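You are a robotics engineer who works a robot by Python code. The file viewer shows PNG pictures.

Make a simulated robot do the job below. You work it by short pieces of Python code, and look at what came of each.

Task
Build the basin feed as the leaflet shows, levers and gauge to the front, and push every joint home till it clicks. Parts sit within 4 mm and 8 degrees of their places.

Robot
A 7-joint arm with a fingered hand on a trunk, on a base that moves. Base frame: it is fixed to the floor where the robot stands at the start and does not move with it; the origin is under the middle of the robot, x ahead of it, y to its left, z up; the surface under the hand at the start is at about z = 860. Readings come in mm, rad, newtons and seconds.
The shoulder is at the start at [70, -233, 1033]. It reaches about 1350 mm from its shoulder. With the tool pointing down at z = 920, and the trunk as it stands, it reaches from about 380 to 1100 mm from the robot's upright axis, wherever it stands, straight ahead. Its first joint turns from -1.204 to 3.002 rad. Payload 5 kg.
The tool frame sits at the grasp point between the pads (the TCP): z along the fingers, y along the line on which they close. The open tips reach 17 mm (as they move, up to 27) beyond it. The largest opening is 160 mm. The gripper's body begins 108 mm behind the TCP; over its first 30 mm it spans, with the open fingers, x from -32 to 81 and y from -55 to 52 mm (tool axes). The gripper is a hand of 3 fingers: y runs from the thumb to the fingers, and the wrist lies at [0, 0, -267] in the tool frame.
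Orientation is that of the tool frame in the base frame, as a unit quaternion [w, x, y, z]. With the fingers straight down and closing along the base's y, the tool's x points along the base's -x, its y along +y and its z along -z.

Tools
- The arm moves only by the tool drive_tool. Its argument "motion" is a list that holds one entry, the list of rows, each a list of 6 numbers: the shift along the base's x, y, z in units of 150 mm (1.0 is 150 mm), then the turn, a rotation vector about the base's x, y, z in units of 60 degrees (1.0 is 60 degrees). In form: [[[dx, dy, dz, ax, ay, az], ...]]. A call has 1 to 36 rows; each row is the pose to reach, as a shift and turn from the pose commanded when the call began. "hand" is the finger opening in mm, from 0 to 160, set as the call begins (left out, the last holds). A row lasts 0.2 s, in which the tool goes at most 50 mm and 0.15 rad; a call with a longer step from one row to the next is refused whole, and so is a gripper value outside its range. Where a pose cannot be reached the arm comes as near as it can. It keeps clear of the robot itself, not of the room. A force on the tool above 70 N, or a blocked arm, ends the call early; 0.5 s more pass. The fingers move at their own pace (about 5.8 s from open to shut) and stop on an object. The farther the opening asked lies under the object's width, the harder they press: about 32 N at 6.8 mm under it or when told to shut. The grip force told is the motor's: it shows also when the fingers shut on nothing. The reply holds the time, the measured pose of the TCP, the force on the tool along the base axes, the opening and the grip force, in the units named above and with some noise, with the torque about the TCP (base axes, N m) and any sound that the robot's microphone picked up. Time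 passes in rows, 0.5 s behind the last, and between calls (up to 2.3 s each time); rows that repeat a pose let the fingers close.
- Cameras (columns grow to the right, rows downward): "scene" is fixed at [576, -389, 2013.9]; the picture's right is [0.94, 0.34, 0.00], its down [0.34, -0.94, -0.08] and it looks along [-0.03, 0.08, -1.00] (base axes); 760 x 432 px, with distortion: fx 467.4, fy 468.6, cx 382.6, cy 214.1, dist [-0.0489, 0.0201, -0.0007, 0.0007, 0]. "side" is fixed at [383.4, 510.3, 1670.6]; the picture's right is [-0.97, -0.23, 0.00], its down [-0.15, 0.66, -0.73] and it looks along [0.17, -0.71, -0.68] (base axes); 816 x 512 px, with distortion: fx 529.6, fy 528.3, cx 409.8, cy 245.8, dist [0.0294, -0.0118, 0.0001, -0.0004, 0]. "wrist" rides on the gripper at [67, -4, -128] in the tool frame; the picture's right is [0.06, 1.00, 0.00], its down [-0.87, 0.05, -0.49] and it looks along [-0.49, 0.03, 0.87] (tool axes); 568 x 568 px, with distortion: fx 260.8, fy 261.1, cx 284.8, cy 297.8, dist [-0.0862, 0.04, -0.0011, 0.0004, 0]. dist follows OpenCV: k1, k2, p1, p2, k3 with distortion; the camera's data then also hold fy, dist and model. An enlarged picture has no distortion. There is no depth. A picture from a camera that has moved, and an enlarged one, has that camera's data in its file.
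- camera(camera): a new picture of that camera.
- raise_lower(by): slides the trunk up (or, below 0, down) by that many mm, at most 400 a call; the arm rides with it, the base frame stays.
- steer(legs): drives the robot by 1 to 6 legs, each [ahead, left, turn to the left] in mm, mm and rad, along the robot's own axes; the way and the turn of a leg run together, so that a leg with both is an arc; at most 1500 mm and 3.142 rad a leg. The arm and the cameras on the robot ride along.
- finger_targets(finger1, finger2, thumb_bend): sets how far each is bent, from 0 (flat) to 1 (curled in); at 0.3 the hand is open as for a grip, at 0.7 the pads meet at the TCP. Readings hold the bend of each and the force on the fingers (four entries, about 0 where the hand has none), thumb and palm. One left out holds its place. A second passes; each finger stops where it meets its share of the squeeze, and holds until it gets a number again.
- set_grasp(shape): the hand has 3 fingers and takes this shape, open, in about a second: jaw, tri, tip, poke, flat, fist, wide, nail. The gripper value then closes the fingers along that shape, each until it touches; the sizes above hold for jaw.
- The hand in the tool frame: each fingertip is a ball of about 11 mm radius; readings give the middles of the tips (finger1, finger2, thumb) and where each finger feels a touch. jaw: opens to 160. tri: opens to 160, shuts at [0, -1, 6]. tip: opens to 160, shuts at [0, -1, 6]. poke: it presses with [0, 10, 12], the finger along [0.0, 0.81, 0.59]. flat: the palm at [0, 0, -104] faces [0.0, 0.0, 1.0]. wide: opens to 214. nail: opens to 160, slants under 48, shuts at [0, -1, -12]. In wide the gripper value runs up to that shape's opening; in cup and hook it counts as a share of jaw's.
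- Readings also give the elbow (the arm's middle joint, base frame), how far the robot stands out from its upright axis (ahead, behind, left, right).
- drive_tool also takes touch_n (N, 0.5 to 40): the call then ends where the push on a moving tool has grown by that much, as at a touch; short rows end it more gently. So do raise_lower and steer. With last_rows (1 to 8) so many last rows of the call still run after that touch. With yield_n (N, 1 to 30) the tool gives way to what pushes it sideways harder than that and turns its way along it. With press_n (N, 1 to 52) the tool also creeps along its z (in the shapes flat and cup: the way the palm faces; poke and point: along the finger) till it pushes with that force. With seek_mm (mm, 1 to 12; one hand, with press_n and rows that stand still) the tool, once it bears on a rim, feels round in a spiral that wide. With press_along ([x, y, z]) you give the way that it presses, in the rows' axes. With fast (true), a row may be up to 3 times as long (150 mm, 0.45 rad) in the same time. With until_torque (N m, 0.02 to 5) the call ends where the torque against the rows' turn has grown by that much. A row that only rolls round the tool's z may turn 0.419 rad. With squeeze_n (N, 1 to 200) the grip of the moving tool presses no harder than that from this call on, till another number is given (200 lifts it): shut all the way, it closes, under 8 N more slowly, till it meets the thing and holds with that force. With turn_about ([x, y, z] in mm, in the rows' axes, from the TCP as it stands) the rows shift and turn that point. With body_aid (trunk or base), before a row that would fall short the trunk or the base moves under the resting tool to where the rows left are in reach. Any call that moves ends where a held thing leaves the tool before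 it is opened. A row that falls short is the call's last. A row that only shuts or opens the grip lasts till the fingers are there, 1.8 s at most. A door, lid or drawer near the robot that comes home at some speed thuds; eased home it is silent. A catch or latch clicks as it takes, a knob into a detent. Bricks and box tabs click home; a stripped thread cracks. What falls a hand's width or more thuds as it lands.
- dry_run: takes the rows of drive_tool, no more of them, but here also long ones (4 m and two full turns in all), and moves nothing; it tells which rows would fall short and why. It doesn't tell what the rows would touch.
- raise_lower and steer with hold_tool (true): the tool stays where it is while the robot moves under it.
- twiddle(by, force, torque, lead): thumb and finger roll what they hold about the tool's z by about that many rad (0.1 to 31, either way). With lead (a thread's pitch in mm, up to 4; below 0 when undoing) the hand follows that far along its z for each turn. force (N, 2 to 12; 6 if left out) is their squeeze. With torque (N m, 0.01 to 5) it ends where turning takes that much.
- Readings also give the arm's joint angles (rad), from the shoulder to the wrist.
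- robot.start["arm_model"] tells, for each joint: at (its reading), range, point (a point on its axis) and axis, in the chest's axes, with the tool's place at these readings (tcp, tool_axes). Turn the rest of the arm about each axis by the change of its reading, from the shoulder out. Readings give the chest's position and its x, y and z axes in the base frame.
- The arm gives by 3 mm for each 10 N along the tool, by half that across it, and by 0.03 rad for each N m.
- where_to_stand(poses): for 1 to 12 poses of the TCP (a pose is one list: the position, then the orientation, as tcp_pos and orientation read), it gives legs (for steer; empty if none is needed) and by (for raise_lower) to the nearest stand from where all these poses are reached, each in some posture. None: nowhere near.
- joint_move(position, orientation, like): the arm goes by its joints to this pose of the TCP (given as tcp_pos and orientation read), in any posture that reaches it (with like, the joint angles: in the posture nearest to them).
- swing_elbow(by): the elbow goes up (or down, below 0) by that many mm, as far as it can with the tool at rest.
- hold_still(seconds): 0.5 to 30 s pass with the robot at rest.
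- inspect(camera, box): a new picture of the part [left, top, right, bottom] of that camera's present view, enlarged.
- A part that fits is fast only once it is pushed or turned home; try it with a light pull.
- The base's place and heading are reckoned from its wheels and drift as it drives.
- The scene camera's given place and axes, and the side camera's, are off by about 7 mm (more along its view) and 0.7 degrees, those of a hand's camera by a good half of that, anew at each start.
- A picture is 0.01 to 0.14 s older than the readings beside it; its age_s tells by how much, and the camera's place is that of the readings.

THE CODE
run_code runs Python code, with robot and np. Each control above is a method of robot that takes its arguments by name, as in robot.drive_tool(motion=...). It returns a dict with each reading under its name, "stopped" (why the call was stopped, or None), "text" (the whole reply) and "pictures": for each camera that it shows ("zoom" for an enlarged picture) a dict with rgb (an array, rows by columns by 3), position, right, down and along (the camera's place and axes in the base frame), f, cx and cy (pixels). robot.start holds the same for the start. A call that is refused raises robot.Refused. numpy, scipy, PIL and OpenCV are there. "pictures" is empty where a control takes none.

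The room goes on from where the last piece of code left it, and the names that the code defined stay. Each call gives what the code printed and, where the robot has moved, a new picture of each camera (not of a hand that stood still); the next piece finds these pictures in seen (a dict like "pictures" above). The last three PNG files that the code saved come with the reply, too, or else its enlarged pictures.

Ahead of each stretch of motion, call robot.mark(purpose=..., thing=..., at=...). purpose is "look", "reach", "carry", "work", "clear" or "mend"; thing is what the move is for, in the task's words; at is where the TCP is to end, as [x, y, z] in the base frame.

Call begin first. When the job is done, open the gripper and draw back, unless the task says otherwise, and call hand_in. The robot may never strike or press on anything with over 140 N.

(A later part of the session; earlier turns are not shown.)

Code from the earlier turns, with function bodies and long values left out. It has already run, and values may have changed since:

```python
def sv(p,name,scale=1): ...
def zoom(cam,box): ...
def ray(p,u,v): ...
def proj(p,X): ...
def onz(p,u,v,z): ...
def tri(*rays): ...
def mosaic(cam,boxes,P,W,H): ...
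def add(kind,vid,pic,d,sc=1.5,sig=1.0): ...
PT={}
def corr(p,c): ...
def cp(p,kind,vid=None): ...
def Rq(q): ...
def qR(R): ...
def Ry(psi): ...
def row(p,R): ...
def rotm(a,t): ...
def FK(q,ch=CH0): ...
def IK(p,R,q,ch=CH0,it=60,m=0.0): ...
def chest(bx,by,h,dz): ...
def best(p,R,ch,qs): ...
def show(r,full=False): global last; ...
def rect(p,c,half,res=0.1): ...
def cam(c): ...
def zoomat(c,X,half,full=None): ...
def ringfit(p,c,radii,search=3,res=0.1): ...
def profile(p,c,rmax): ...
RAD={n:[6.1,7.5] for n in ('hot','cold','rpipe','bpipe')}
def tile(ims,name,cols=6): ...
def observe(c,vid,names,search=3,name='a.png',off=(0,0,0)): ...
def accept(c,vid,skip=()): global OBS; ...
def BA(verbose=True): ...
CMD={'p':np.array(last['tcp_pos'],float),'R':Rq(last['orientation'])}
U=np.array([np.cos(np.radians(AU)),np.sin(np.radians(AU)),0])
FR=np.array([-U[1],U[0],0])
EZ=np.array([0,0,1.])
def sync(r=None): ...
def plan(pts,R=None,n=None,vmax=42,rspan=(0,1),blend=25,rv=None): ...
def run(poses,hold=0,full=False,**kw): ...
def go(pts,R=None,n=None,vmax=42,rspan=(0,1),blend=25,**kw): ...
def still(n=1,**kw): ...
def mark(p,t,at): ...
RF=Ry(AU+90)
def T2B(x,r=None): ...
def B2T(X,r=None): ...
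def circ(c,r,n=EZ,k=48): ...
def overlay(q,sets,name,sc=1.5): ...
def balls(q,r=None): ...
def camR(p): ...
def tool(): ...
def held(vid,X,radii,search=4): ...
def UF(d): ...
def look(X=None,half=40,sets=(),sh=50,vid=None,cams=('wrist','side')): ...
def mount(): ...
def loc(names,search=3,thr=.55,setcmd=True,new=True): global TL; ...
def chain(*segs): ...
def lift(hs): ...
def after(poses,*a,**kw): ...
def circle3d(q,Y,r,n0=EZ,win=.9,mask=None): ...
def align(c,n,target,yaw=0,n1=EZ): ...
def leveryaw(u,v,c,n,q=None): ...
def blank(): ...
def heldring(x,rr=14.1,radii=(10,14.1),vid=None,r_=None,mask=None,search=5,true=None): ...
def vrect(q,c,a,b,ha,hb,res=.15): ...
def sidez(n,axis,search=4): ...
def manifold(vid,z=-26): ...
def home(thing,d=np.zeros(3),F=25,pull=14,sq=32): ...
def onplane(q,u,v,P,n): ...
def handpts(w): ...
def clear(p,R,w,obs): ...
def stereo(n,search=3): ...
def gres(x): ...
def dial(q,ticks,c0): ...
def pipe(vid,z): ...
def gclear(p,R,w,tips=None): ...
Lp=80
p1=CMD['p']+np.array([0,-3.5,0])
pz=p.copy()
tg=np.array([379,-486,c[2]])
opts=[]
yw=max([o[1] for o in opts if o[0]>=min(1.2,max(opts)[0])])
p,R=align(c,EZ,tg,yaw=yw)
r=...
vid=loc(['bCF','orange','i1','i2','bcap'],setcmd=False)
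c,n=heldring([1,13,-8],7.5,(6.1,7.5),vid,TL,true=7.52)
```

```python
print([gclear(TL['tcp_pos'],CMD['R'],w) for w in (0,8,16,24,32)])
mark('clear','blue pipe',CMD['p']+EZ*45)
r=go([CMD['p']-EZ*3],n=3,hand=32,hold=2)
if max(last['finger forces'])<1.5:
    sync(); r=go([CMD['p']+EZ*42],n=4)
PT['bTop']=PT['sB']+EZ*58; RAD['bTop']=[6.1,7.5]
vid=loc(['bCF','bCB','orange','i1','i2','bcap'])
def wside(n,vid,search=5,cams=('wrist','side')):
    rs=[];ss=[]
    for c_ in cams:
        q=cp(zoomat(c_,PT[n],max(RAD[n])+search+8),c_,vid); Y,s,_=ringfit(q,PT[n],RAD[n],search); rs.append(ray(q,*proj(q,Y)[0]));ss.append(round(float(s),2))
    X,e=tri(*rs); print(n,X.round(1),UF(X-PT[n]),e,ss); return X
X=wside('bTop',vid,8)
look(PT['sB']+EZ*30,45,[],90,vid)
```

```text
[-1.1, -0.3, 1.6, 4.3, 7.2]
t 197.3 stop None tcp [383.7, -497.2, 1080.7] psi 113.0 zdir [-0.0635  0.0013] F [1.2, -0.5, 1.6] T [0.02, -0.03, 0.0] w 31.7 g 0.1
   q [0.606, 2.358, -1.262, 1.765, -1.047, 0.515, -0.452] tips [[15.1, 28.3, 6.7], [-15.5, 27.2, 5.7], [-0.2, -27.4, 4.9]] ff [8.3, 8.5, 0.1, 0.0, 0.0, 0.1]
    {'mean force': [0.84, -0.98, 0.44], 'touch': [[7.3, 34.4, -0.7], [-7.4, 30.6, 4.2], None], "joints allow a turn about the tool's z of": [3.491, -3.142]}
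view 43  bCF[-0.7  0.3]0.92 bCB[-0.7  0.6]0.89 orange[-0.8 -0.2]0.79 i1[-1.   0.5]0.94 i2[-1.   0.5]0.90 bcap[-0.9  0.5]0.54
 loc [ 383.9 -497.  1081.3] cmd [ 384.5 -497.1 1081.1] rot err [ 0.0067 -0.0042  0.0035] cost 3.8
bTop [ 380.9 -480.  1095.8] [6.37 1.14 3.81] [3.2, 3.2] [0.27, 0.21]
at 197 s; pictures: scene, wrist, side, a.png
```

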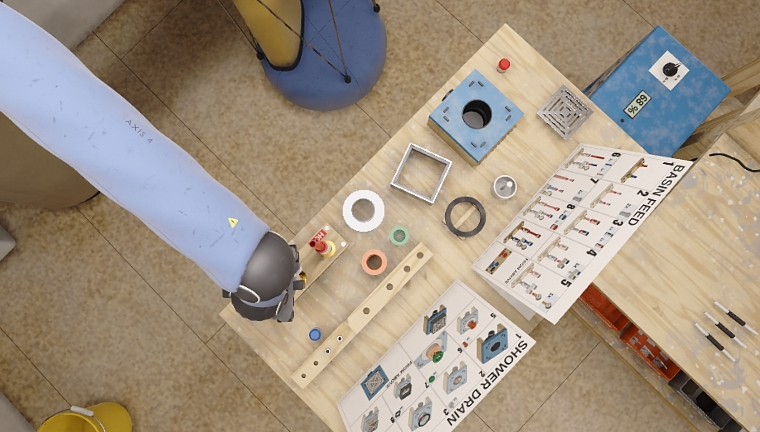

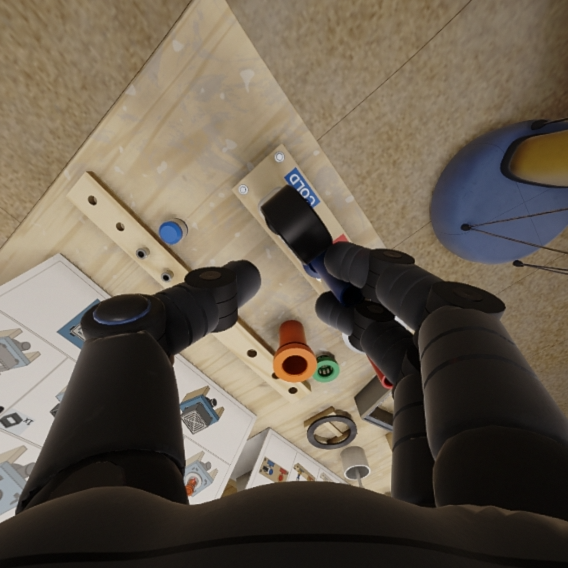

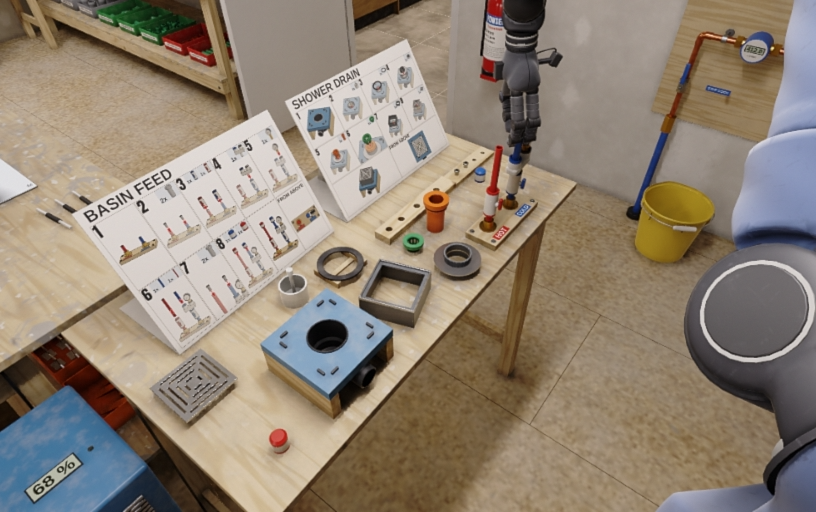

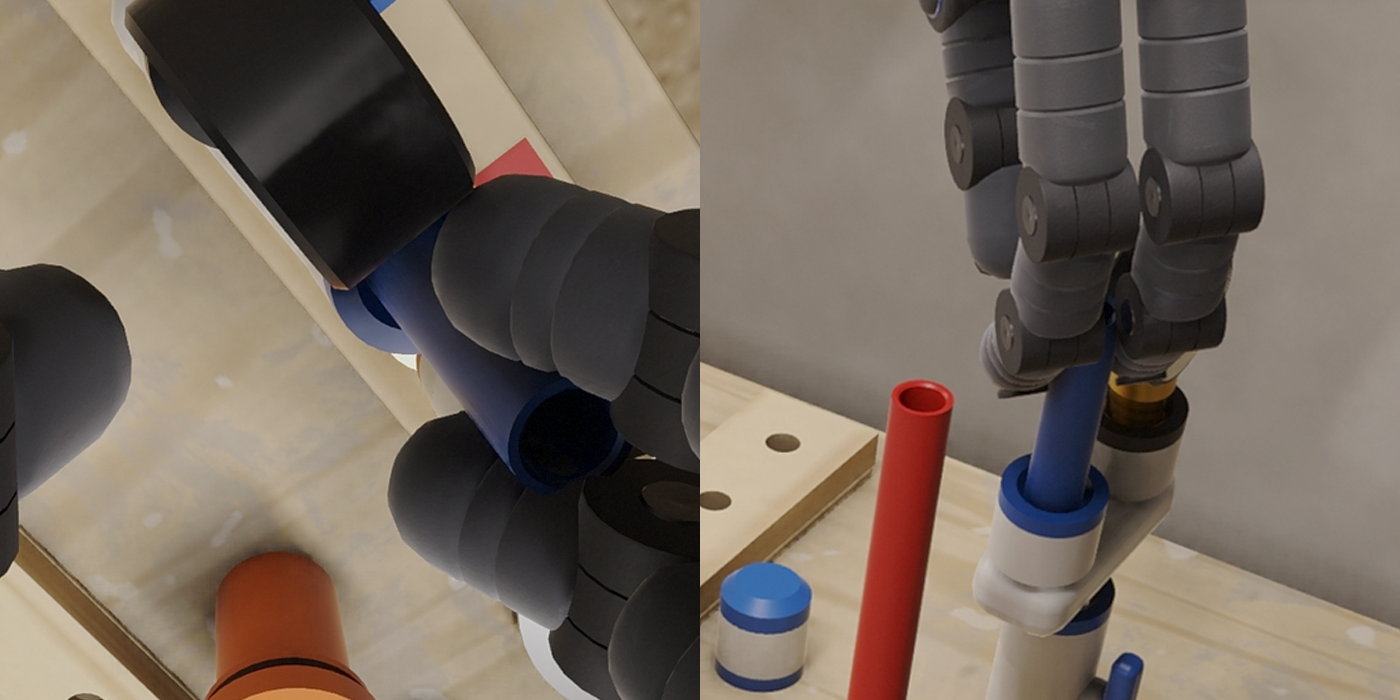

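```python
p1=CMD['p']+np.array([9.4,-25.5,1.5])
mark('mend','blue pipe, freed from between the fingers',p1)
r=go([p1],n=6,hold=1)
print(last['bend'])
r=robot.finger_targets(finger1=0.44); show(r)
vid=loc(['bCF','bCB','orange','i1','i2','bcap'],setcmd=False)
look(PT['sB']+EZ*30,45,[],90,vid)
```

```text
t 199.0 stop None tcp [394.8, -522.4, 1084.6] psi 112.8 zdir [-0.0623  0.0058] F [0.0, 0.8, 5.3] T [0.14, 0.05, -0.07] w 31.2 g 0.0
   q [0.574, 2.328, -1.258, 1.682, -1.051, 0.552, -0.494] tips [[15.7, 26.9, 5.5], [-15.5, 27.2, 5.7], [-0.2, -27.4, 4.9]] ff [8.4, 8.4, 0.0, 0.0, 0.0, 0.0]
    {'touch': [[7.6, 32.3, 0.0], [-7.0, 30.6, 3.4], None], "joints allow a turn about the tool's z of": [3.491, -3.316]}
[0.62, 0.62, 0.62]
t 199.9 stop None tcp [395.0, -522.9, 1084.5] psi 112.9 zdir [-0.0647  0.0072] F [0.5, -0.1, 5.2] T [0.21, 0.02, 0.02] w 53.7 g 7.3
   q [0.572, 2.328, -1.258, 1.682, -1.051, 0.552, -0.496] tips [[15.1, 39.2, 9.3], [-14.6, 34.3, 7.9], [-0.2, -27.4, 4.9]] ff [6.9, 7.4, 0.0, 0.1, 0.0, 0.1]
    {'mean force': [0.62, 0.06, 5.12], 'touch': [[6.7, 42.4, 2.0], [-6.6, 38.9, 2.7], None]}
view 44  bCF[-0.2 -0.2]0.93 bCB[-0.1 -0.2]0.89 orange[-0.1 -0.3]0.82 i1[ 0.2 -0.2]0.47 i2[ 0.1 -0.2]0.92 bcap[ 0.1 -0.1]0.62
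 loc [ 394.3 -522.4 1083.9] cmd [ 393.3 -522.5 1082.8] rot err [0.0078 0.0019 0.0036] cost 2.1
at 200 s; pictures: scene, wrist, side, a.png
```

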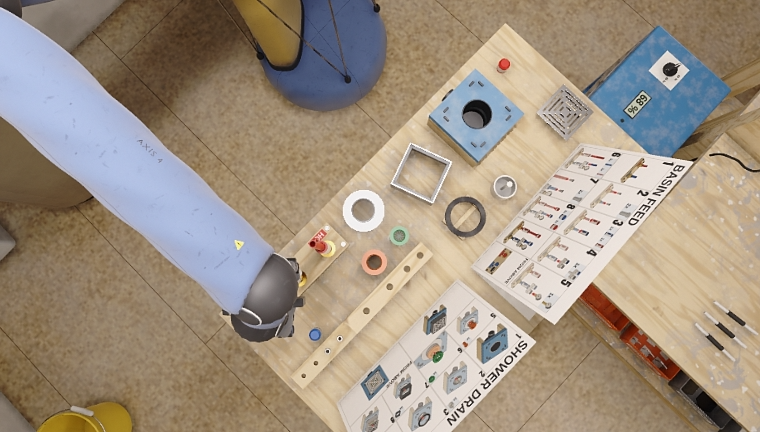

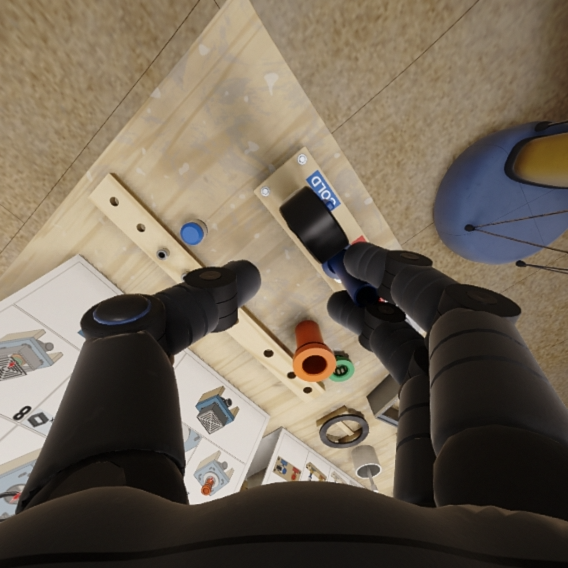

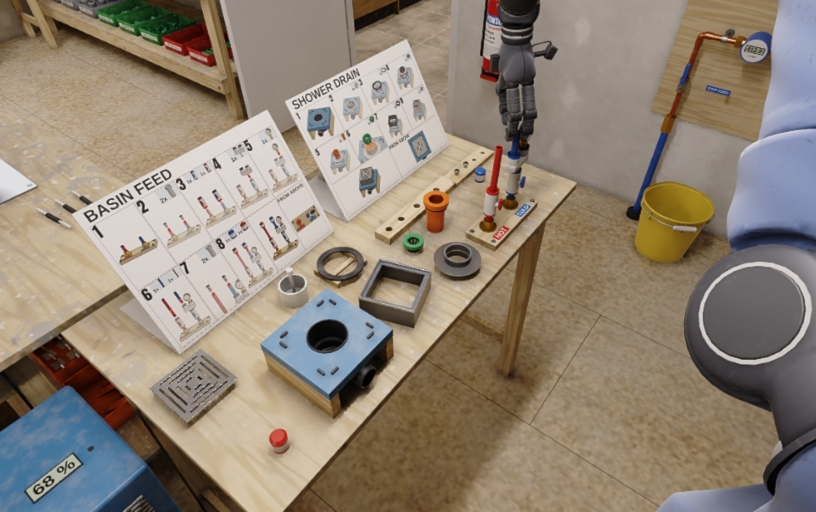

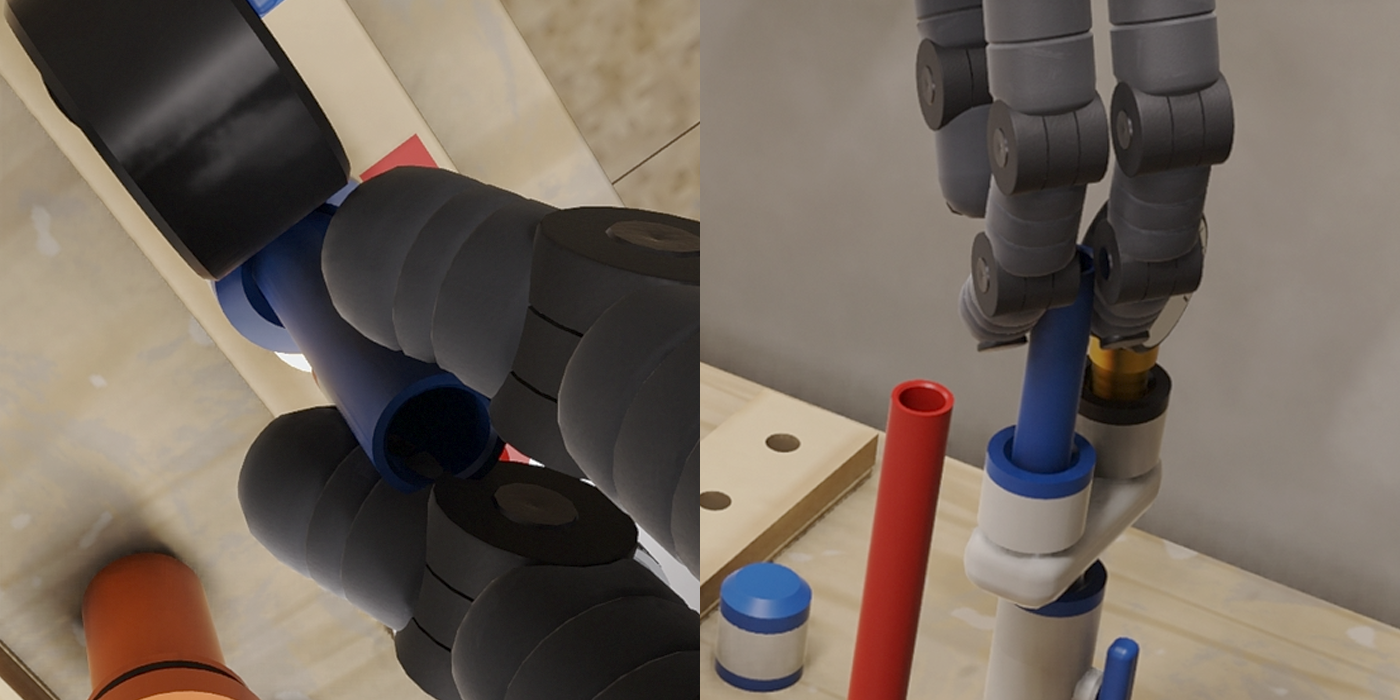

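```python
print(last['bend'])
r=robot.hold_still(seconds=.5); show(r); print(last['bend'])
vid=loc(['bCF','bCB','orange','i2','bcap'],setcmd=False)
look(PT['sB']+EZ*30,45,[],90,vid)
```

```text
[0.55, 0.58, 0.62]
t 200.5 stop None tcp [394.9, -522.8, 1084.3] psi 112.9 zdir [-0.0647  0.0072] F [0.6, 0.3, 5.2] T [0.13, 0.09, 0.09] w 55.6 g 6.2
   q [0.572, 2.328, -1.258, 1.682, -1.051, 0.552, -0.496] tips [[14.8, 41.1, 9.0], [-14.6, 34.3, 7.9], [-0.2, -27.4, 4.9]] ff [6.5, 6.8, 0.0, 0.0, 0.0, 0.1]
    {'mean force': [0.67, -0.24, 4.05], 'touch': [[7.0, 43.1, 2.8], [-7.5, 39.8, 3.1], None]}
[0.54, 0.58, 0.62]
view 45  bCF[-0.2 -0.4]0.94 bCB[-0.1 -0.3]0.89 orange[-0.1 -0.3]0.80 i2[ 0.2 -0.1]0.87 bcap[ 0.1 -0.2]0.61
 loc [ 394.3 -522.2 1083.7] cmd [ 393.3 -522.5 1082.8] rot err [0.0071 0.0021 0.0032] cost 2.8
at 201 s; pictures: scene, wrist, side, a.png
```

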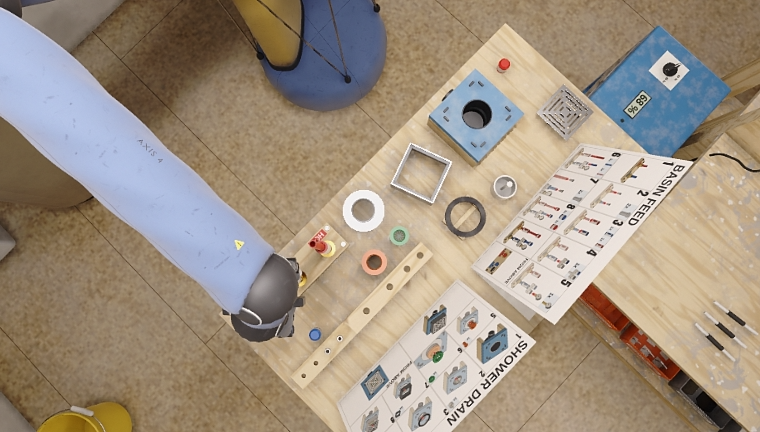

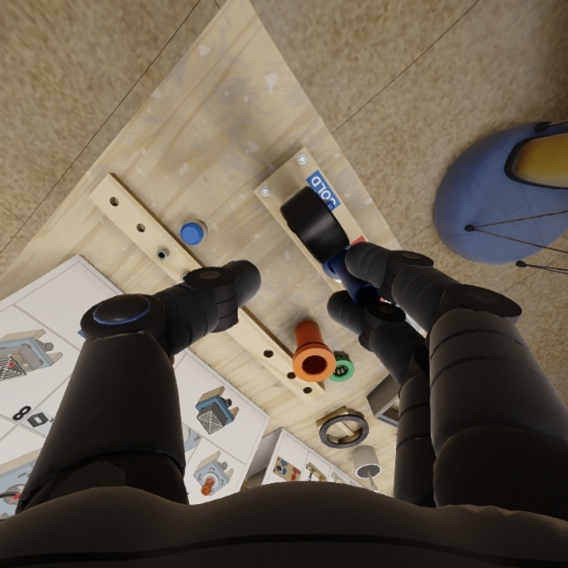

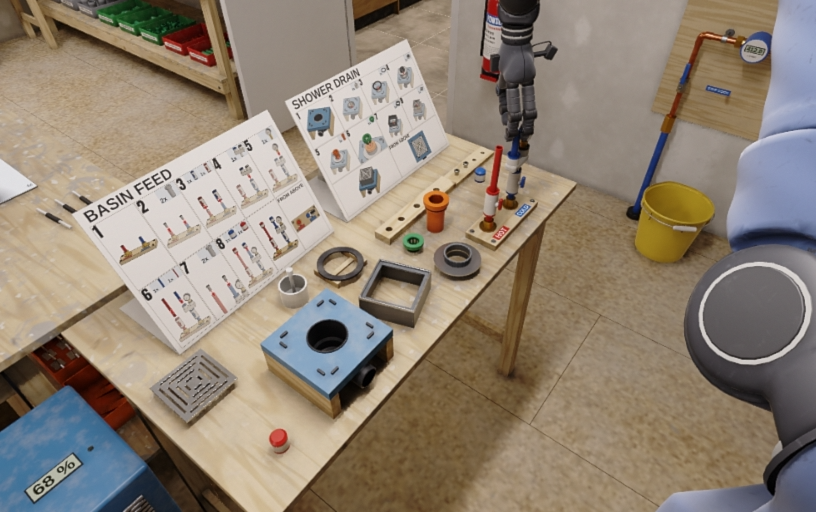

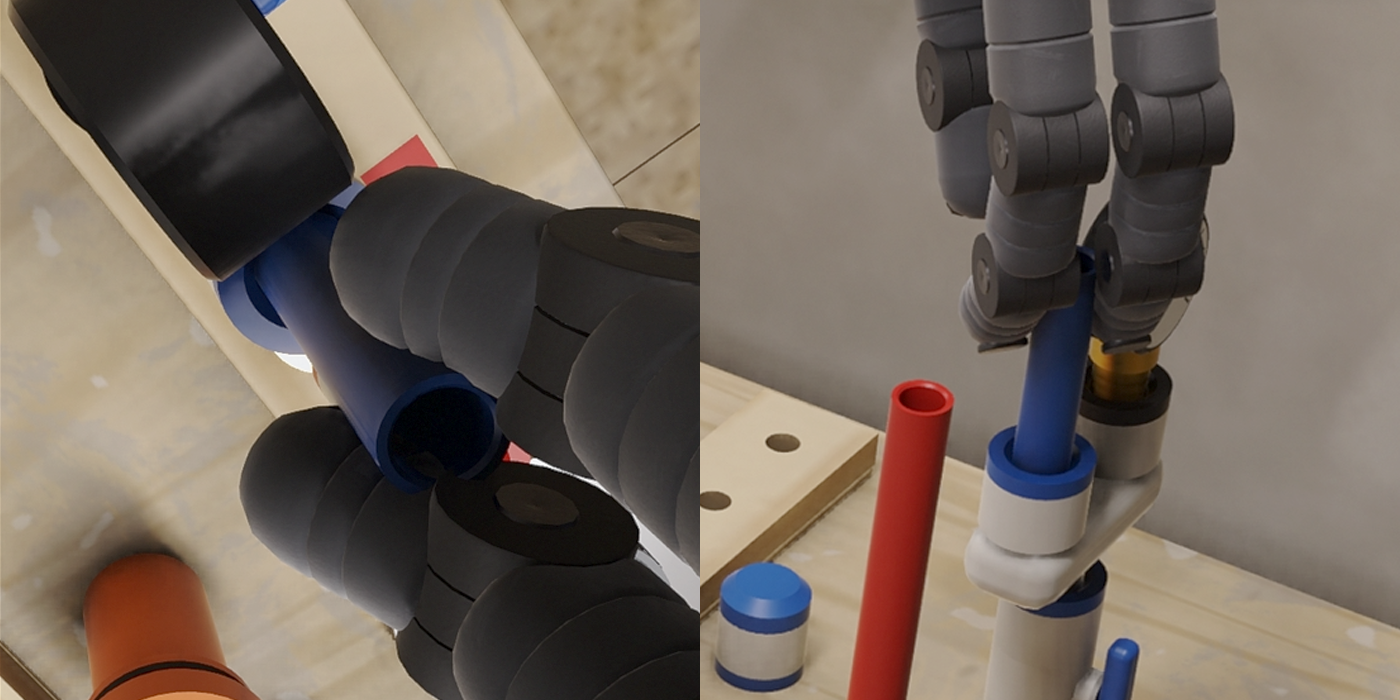

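```python
r=still(1,squeeze_n=26)
r=robot.finger_targets(finger1=0.48,finger2=0.60); show(r); print(last['bend'])
vid=loc(['bCF','bCB','orange','i2','bcap'],setcmd=False)
look(PT['sB']+EZ*30,45,[],90,vid)
```

```text
t 201.4 stop stopped in row 1: the held thing left the tool; the commanded pose is now the measured one tcp [394.0, -522.6, 1082.4] psi 112.9 zdir [-0.0655  0.001 ] F [0.4, -0.1, 0.2] T [-0.02, 0.03, 0.0] w 77.5 g 0.4
   q [0.576, 2.33, -1.26, 1.688, -1.049, 0.543, -0.49] tips [[14.6, 63.3, 7.7], [-15.2, 30.5, 7.8], [-0.2, -27.4, 4.9]] ff [0.0, 0.3, 0.0, 0.0, 0.1, 0.0]
    {'mean force': [0.29, 0.11, 1.46], 'touch': [None, [-4.9, 36.9, 3.6], None], "joints allow a turn about the tool's z of": [3.491, -3.316], 'stopped in row 1': 'the held thing left the tool; the commanded pose is now the measured one'}
t 202.3 stop None tcp [394.1, -522.8, 1082.5] psi 112.9 zdir [-0.0655  0.001 ] F [0.4, -0.4, 0.5] T [0.02, 0.02, -0.03] w 69.0 g 0.1
   q [0.576, 2.33, -1.26, 1.688, -1.049, 0.543, -0.49] tips [[14.5, 55.1, 6.6], [-15.4, 30.2, 6.4], [-0.2, -27.4, 4.9]] ff [0.1, 0.1, 0.0, 0.1, 0.0, 0.0]
    {'mean force': [0.3, 0.06, -0.13]}
[0.48, 0.6, 0.62]
view 46  bCF[-1.9  0.8]0.94 bCB[-1.7  0.8]0.88 orange[-1.8  0.4]0.82 i2[-1.8  1.1]0.93 bcap[-1.8  1.1]0.62
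 loc [ 394.2 -521.8 1082.3] cmd [ 394.  -522.6 1082.4] rot err [-0.0022 -0.0013 -0.0017] cost 6.4
at 202 s; pictures: scene, wrist, side, a.png
```

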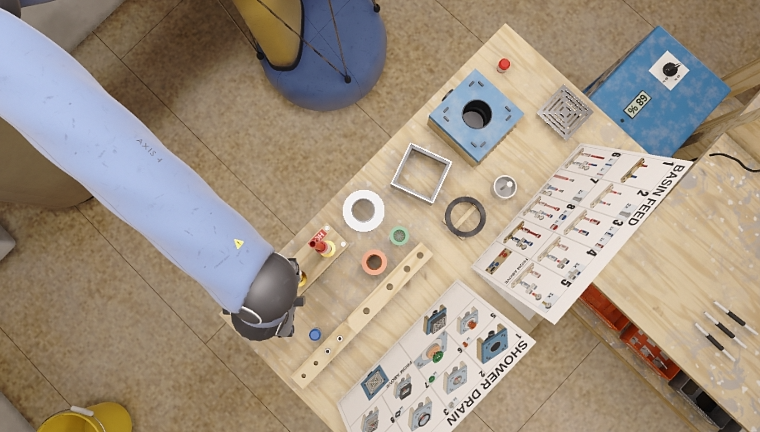

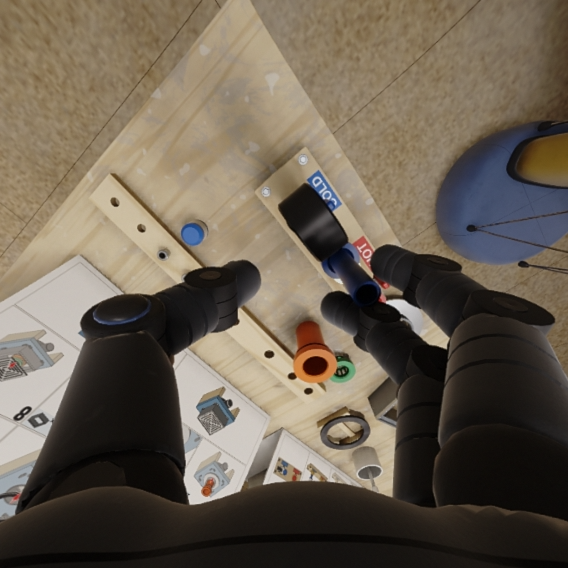

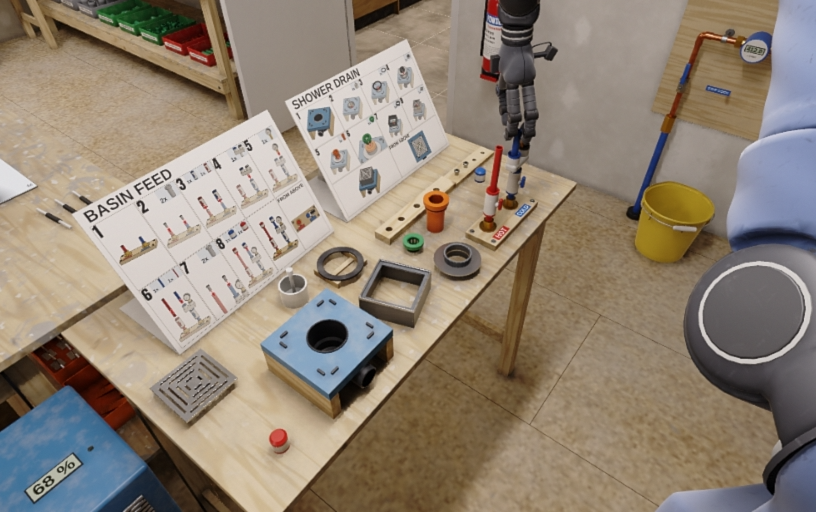

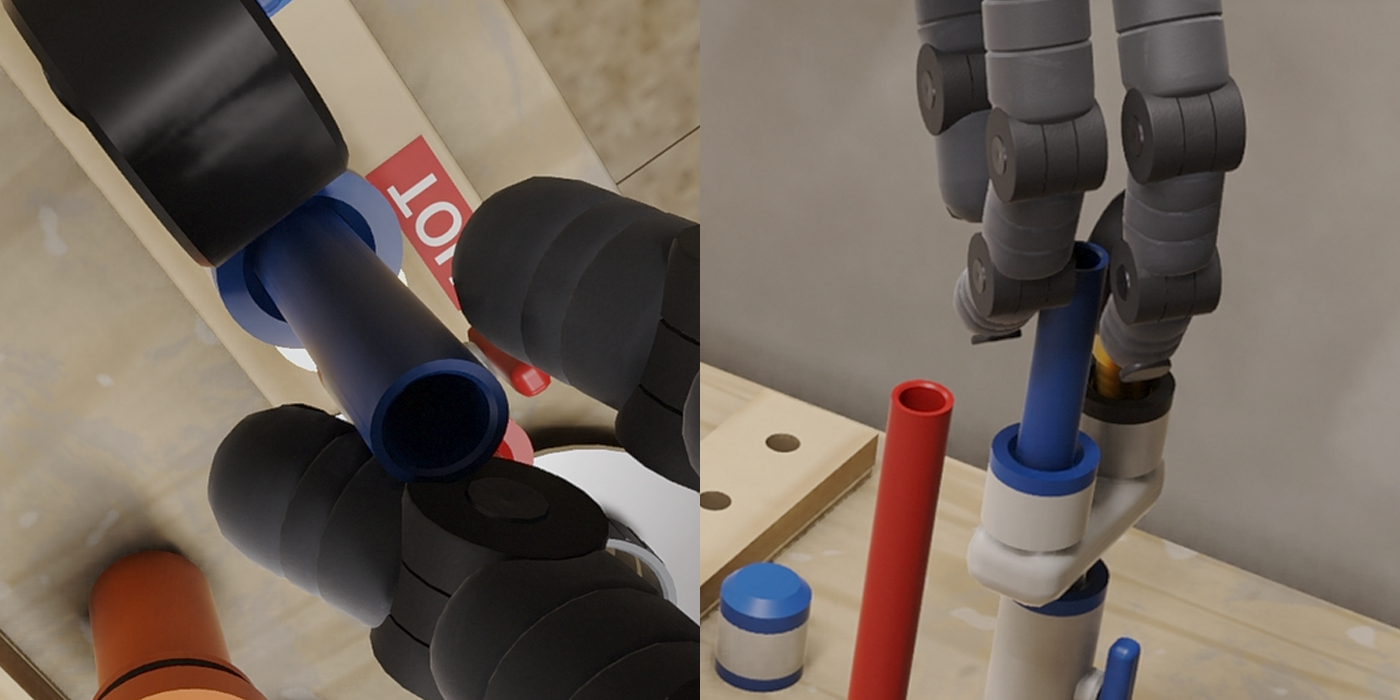

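```python
for nm,ot in (('i1','i2'),('i2',None)):
    o={'cap':(PT['bcap'],14.2)}
    if ot: o['ins']=(PT[ot],7.3)
    print(nm,[(psi,min(clear(np.array([*(PT[nm]-Ry(psi).apply([0,5,0]))[:2],894.8]),Ry(psi),18,o).values())) for psi in (65,80,95,110,125,140,155,200,230)])
mark('clear','blue pipe',CMD['p']+EZ*50)
p1=CMD['p']+CMD['R'].apply([-3,0,0])
r=go([p1+EZ*5,p1+EZ*48],n=6,blend=4)
RI=Ry(125); g=PT['i1']-RI.apply([0.3,5.2,0]); g[2]=894.8
mark('reach','third pipe sleeve',g)
r=go([CMD['p']*.25+(g+EZ*235)*.75,g+EZ*90,g+EZ*25],RI,blend=70,hand=18,hold=1)
for k in ('bTop','sB'): PT[k]=stereo(k,7)
stereo('rTop')
vid=loc(['i1','i2','bcap','orange'])
G=PT['sB']-42*U+EZ*35
look(G-EZ*25+U*15,sets=[circ(G+10*FR,19.5,FR),circ(G-10*FR,19.5,FR),[G+10.3*FR],circ(G-EZ*35,14.1),circ(PT['sB'],14.1)],sh=62,cams=('scene','side'))
```

```text
i1 [(65, -4.8), (80, -1.9), (95, 3.7), (110, 10.5), (125, 15.6), (140, 9.3), (155, 5.5), (200, -0.2), (230, 0.2)]
i2 [(65, 10.4), (80, 5.6), (95, 0.8), (110, -2.8), (125, -2.8), (140, 0.5), (155, 0.7), (200, 0.5), (230, 10.1)]
t 203.8 stop None tcp [396.3, -520.2, 1130.5] psi 112.9 zdir [-0.0655  0.001 ] F [-0.1, 0.0, 0.5] T [0.02, -0.02, 0.01] w 69.0 g 0.1
   q [0.538, 2.374, -1.203, 1.676, -1.087, 0.602, -0.513] tips [[14.5, 55.1, 6.6], [-15.4, 30.2, 6.4], [-0.2, -27.4, 4.9]] ff [0.0, 0.0, 0.0, 0.0, 0.0, 0.0]
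    {"joints allow a turn about the tool's z of": [3.491, -3.491]}
t 206.6 stop None tcp [515.1, -609.5, 919.5] psi 125.1 zdir [ 0.0006 -0.0019] F [0.5, -0.9, -0.5] T [-0.01, 0.0, -0.02] w 18.1 g 0.0
   q [0.443, 1.991, -1.281, 1.319, -0.855, 0.543, -0.696] tips [[14.7, 18.8, 5.8], [-14.5, 19.9, 5.3], [0.5, -21.2, 5.3]] ff [0.1, 0.0, 0.0, 0.0, 0.0, 0.1]
    {"joints allow a turn about the tool's z of": [4.014, -3.491]}
bTop [ 378.4 -486.4 1091.4] [-0.48  0.82 -0.63] [2.5, 2.5] [0.07, 0.64]
sB [ 377.1 -486.3 1033.9] [-0.86  1.98 -0.07] [0.4, 0.4] [0.21, 0.49]
rTop [ 407.6 -411.5 1092.6] [-0.07 -0.05  0.09] [0.0, 0.0] [0.85, 0.58]
view 47  i1[ 0.  -0.6]1.11 i2[ 0.  -0.6]0.80 bcap[ 0.  -0.6]0.83 orange[ 2.4 -2.8]0.06
 loc [ 516.2 -609.   919.5] cmd [ 516.7 -610.4  919.8] rot err [-0.0019 -0.001   0.0006] cost 0.4
at 207 s; pictures: scene, wrist, side, a.png
```

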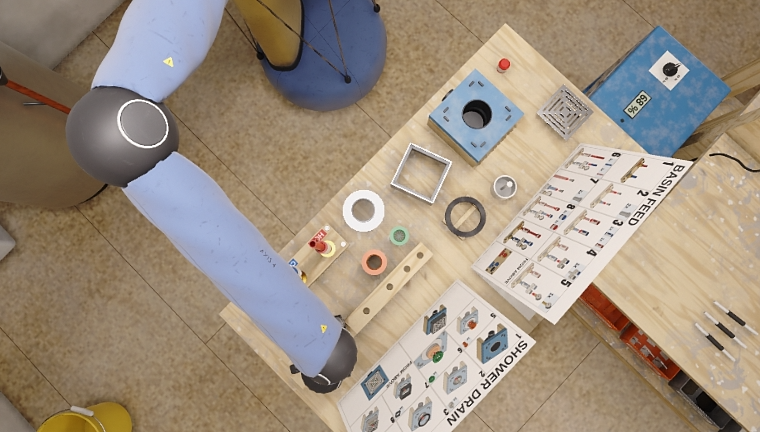

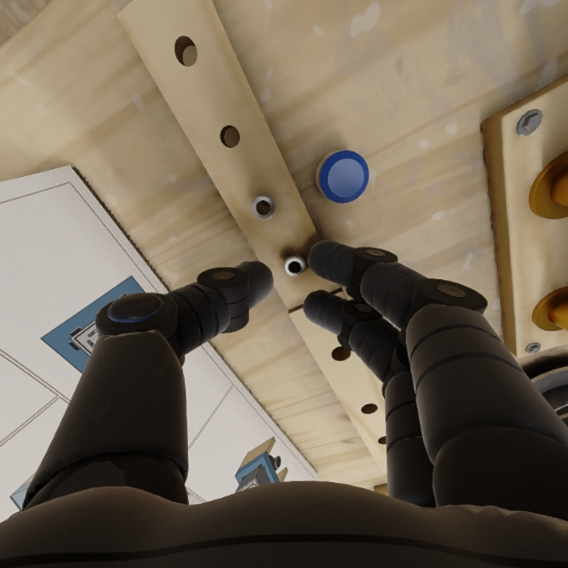

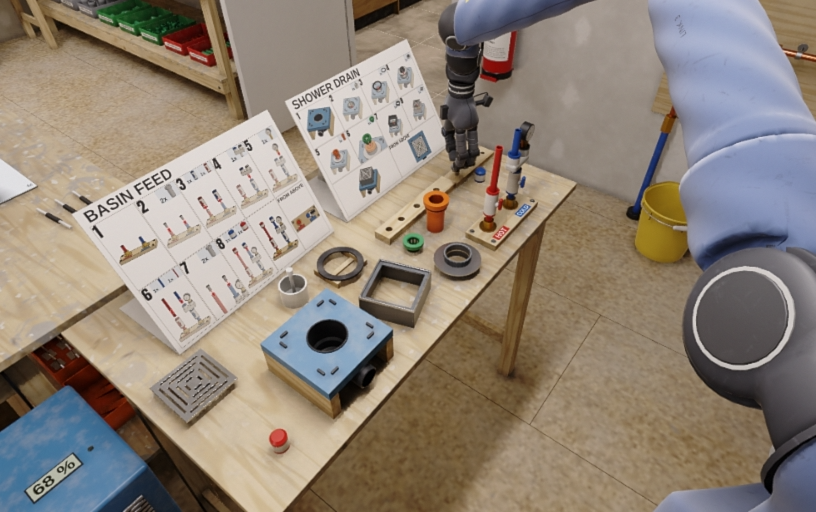

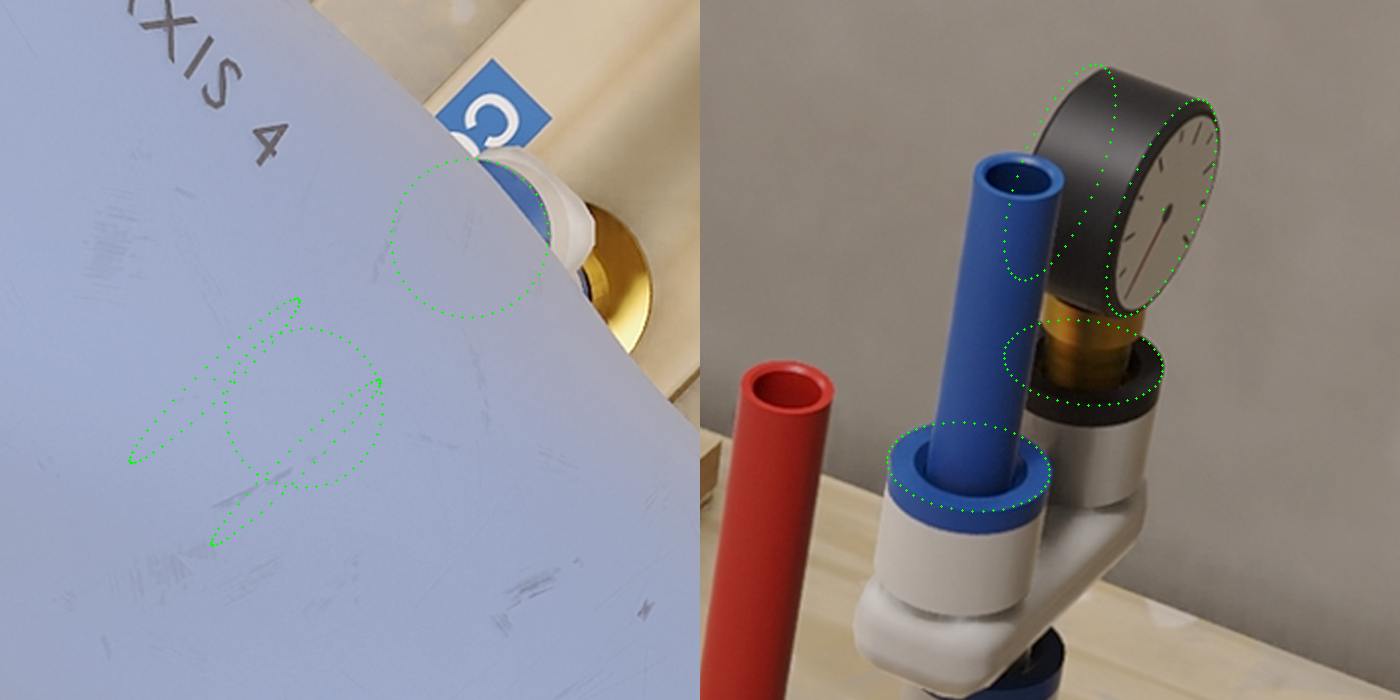

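```python
CMD['p']=np.array([515.9,-609.2,919.5])
r=go([g+EZ*10,g],RI,n=6,blend=8)
r=still(6,hand=0,squeeze_n=6.5)
assert min(last['finger forces'][i] for i in (0,1,4))>1.8
CMD['p']=(np.array(last['tcp_pos'])+g)/2
tgt=PT['rTop']-5.3*FR+EZ*39
mark('carry','third pipe sleeve to the red pipe',tgt-EZ*30)
p0=CMD['p'].copy()
r=run(after(lift([2,6,12,19]),[p0+EZ*140,tgt+EZ*32-FR*75-U*40,tgt+EZ*26,tgt],RF,blend=70,vmax=35,rspan=(.1,.9)),hold=1)
vid=loc(['bHB','bHF','orange','i2','bcap','bCF','bCB'])
PT['bTop']=wside('bTop',vid,6,('wrist','side','scene'))
def sleeve(vid,tg):
    Y=T2B([0.4,5.5,4.5],TL); q=cp(zoomat('wrist',Y,15),'wrist',vid); Y=ringfit(q,Y,[4.25,6.2])[0]; c,n,rad,e=circle3d(q,Y,4.3); print('top',UF(c-tg),'tilt',np.degrees([n@U,n@FR]).round(1),round(rad,2),round(e,3),'tip',UF(c-n*24-tg),B2T(c,TL).round(1)); return c,n
c,n=sleeve(vid,PT['rTop'])
look(c-EZ*18,22,[circ(c,4.3,n,k=24),circ(c-n*23,5.3,n,k=24),circ(PT['rTop'],7.5,k=24)],22,vid)
```

```text
t 208.8 stop None tcp [516.9, -610.1, 895.5] psi 125.1 zdir [ 0.0006 -0.0019] F [-0.2, 0.4, -0.3] T [0.01, 0.0, -0.02] w 18.1 g 0.0
   q [0.447, 1.962, -1.304, 1.306, -0.831, 0.531, -0.688] tips [[14.7, 18.8, 5.8], [-14.5, 19.9, 5.3], [0.5, -21.2, 5.3]] ff [0.0, 0.1, 0.0, 0.0, 0.0, 0.0]
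    {"joints allow a turn about the tool's z of": [4.014, -3.491]}
t 211.0 stop None tcp [516.7, -610.4, 895.7] psi 125.1 zdir [ 0.0006 -0.0019] F [0.4, -0.2, -0.2] T [0.0, -0.01, -0.01] w 2.9 g 4.5
   q [0.447, 1.962, -1.306, 1.306, -0.829, 0.531, -0.688] tips [[14.2, 9.7, 6.5], [-15.4, 11.8, 6.1], [0.2, -11.2, 4.2]] ff [3.0, 2.8, 0.0, 0.1, 2.6, 0.0]
    {'mean force': [-0.06, 0.15, 0.11], 'touch': [[7.7, 8.0, 6.2], [-7.0, 10.6, 4.9], [-1.1, 0.0, 5.3]], "joints allow a turn about the tool's z of": [4.014, -3.491]}
t 216.1 stop None tcp [413.9, -412.9, 1130.6] psi 155.1 zdir [-0.0011  0.0017] F [-0.9, -0.3, -0.2] T [-0.01, 0.01, 0.02] w 0.1 g 4.7
   q [0.621, 2.442, -1.131, 1.936, -1.044, 0.52, -1.03] tips [[14.9, 8.8, 6.6], [-15.4, 11.8, 6.1], [-0.1, -9.5, 4.3]] ff [3.4, 3.1, 0.0, 0.0, 3.3, 0.0]
    {'touch': [[7.3, 8.6, 5.5], [-6.3, 9.6, 6.1], [-1.1, -0.5, 4.4]], "joints allow a turn about the tool's z of": [4.014, -2.094]}
view 48  bHB[ 0.3 -0.9]0.88 bHF[ 0.2 -1.3]0.94 orange[ 0.3 -1.4]0.78 i2[ 0.4 -0.7]0.85 bcap[ 0.5 -0.7]0.58 bCF[ 0.9 -1.1]0.76 bCB[ 0.5 -0.7]0.68
 loc [ 414.2 -412.  1131.6] cmd [ 412.4 -413.6 1131.5] rot err [ 0.0036 -0.0012 -0.0054] cost 12.3
bTop [ 375.9 -486.1 1092. ] [-0.79  2.32  0.61] [0.4, 0.0, 0.4] [0.71, 0.29, 0.76]
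top [ 1.72  0.78 34.59] tilt [0.2 1.2] 4.31 0.008 tip [ 1.63  0.29 10.6 ] [0.5 7.  4.5]
at 216 s; pictures: scene, wrist, side, a.png
```

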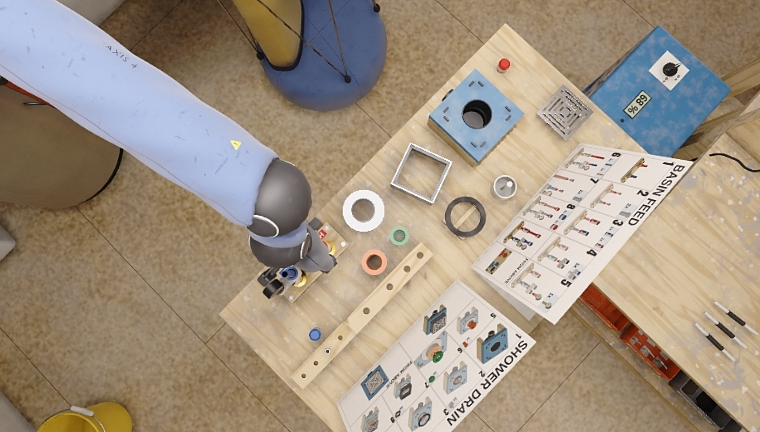

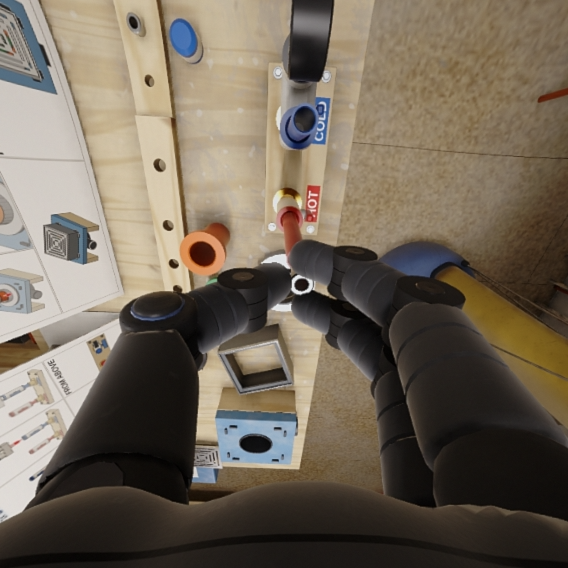

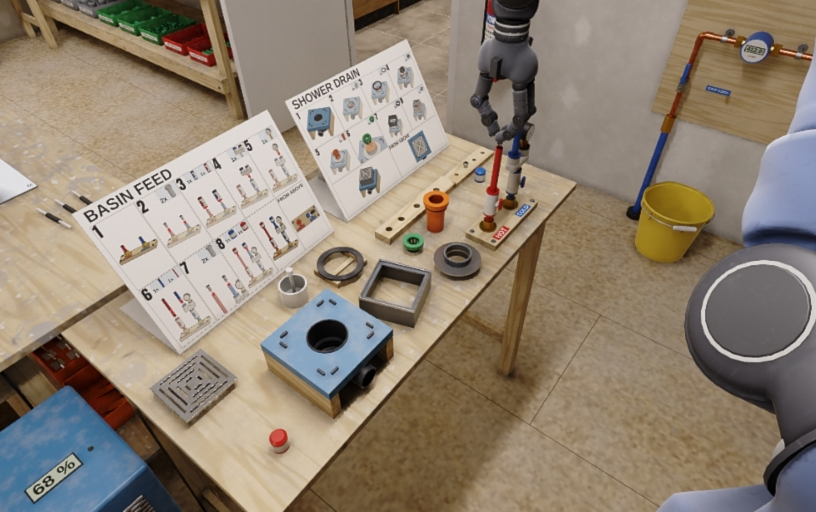

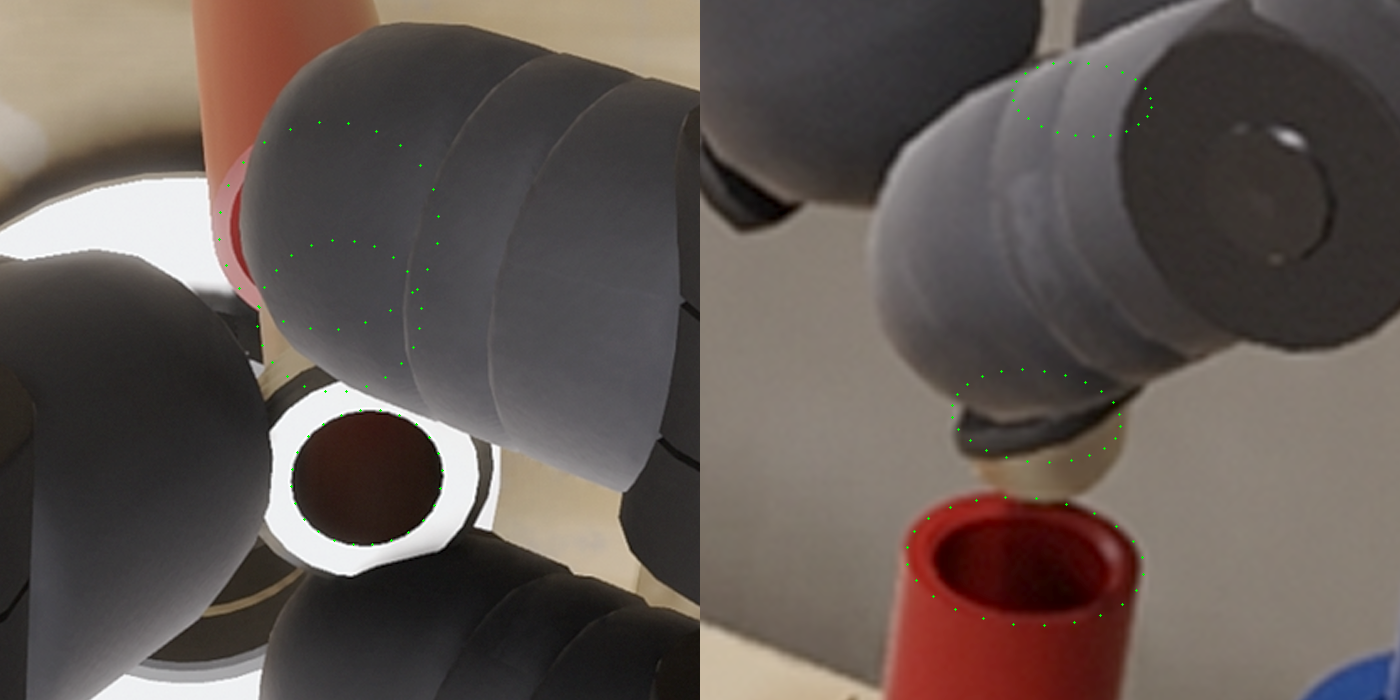

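```python
p,R=align(c+.3*FR,n,PT['rTop']+.2*U+EZ*5); pz=p.copy()
r=run(after(plan([p+EZ*25],R,n=3),[p-EZ*1.5],R,n=9),touch_n=3,hold=2)
print(pz)
vid=loc(['bHB','bHF','orange','bcap','bCF','bTop'],setcmd=False)
c,n=sleeve(vid,PT['rTop'])
look(PT['rTop'],22,[],22,vid,cams=('wrist',))
```

```text
t 219.3 stop stopped in row 14: the force on the tool changed by as much as was asked; the commanded pose now lies on the row's line, as far along as the tool got tcp [415.5, -415.9, 1102.2] psi 155.1 zdir [-0.0109  0.0096] F [0.0, -1.0, 0.6] T [0.0, -0.01, 0.01] w 0.2 g 5.5
   q [0.623, 2.407, -1.166, 1.93, -1.026, 0.49, -1.026] tips [[14.9, 8.8, 6.6], [-15.4, 11.8, 6.1], [-0.4, -10.2, 3.5]] ff [3.7, 3.4, 0.0, 0.0, 4.1, 0.0]
    {'mean force': [0.11, 0.37, 3.22], 'touch': [[6.9, 6.5, 7.6], [-7.4, 9.0, 6.4], [-1.0, 0.6, 5.3]], "joints allow a turn about the tool's z of": [4.014, -2.094], 'stopped in row 14': "the force on the tool changed by as much as was asked; the commanded pose now lies on the row's line, as far along as the tool got"}
[ 414.5805313  -413.9226378  1101.82668176]
view 49  bHB[-0.7 -0.1]0.87 bHF[-0.8 -0.1]0.87 orange[-0.5 -0.8]0.79 bcap[-0.6 -0.4]0.56 bCF[-0.9 -1.1]0.59 bTop[-0.2 -0.4]0.73
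 loc [ 414.8 -414.8 1101.8] cmd [ 415.5 -415.9 1102.2] rot err [-0.0012 -0.001   0.0002] cost 20.6
top [-0.39 -0.52  4.91] tilt [0.8 1.8] 4.32 0.01 tip [ -0.74  -1.27 -19.08] [0.3 7.4 4.5]
at 219 s; pictures: scene, wrist, side, a.png
```

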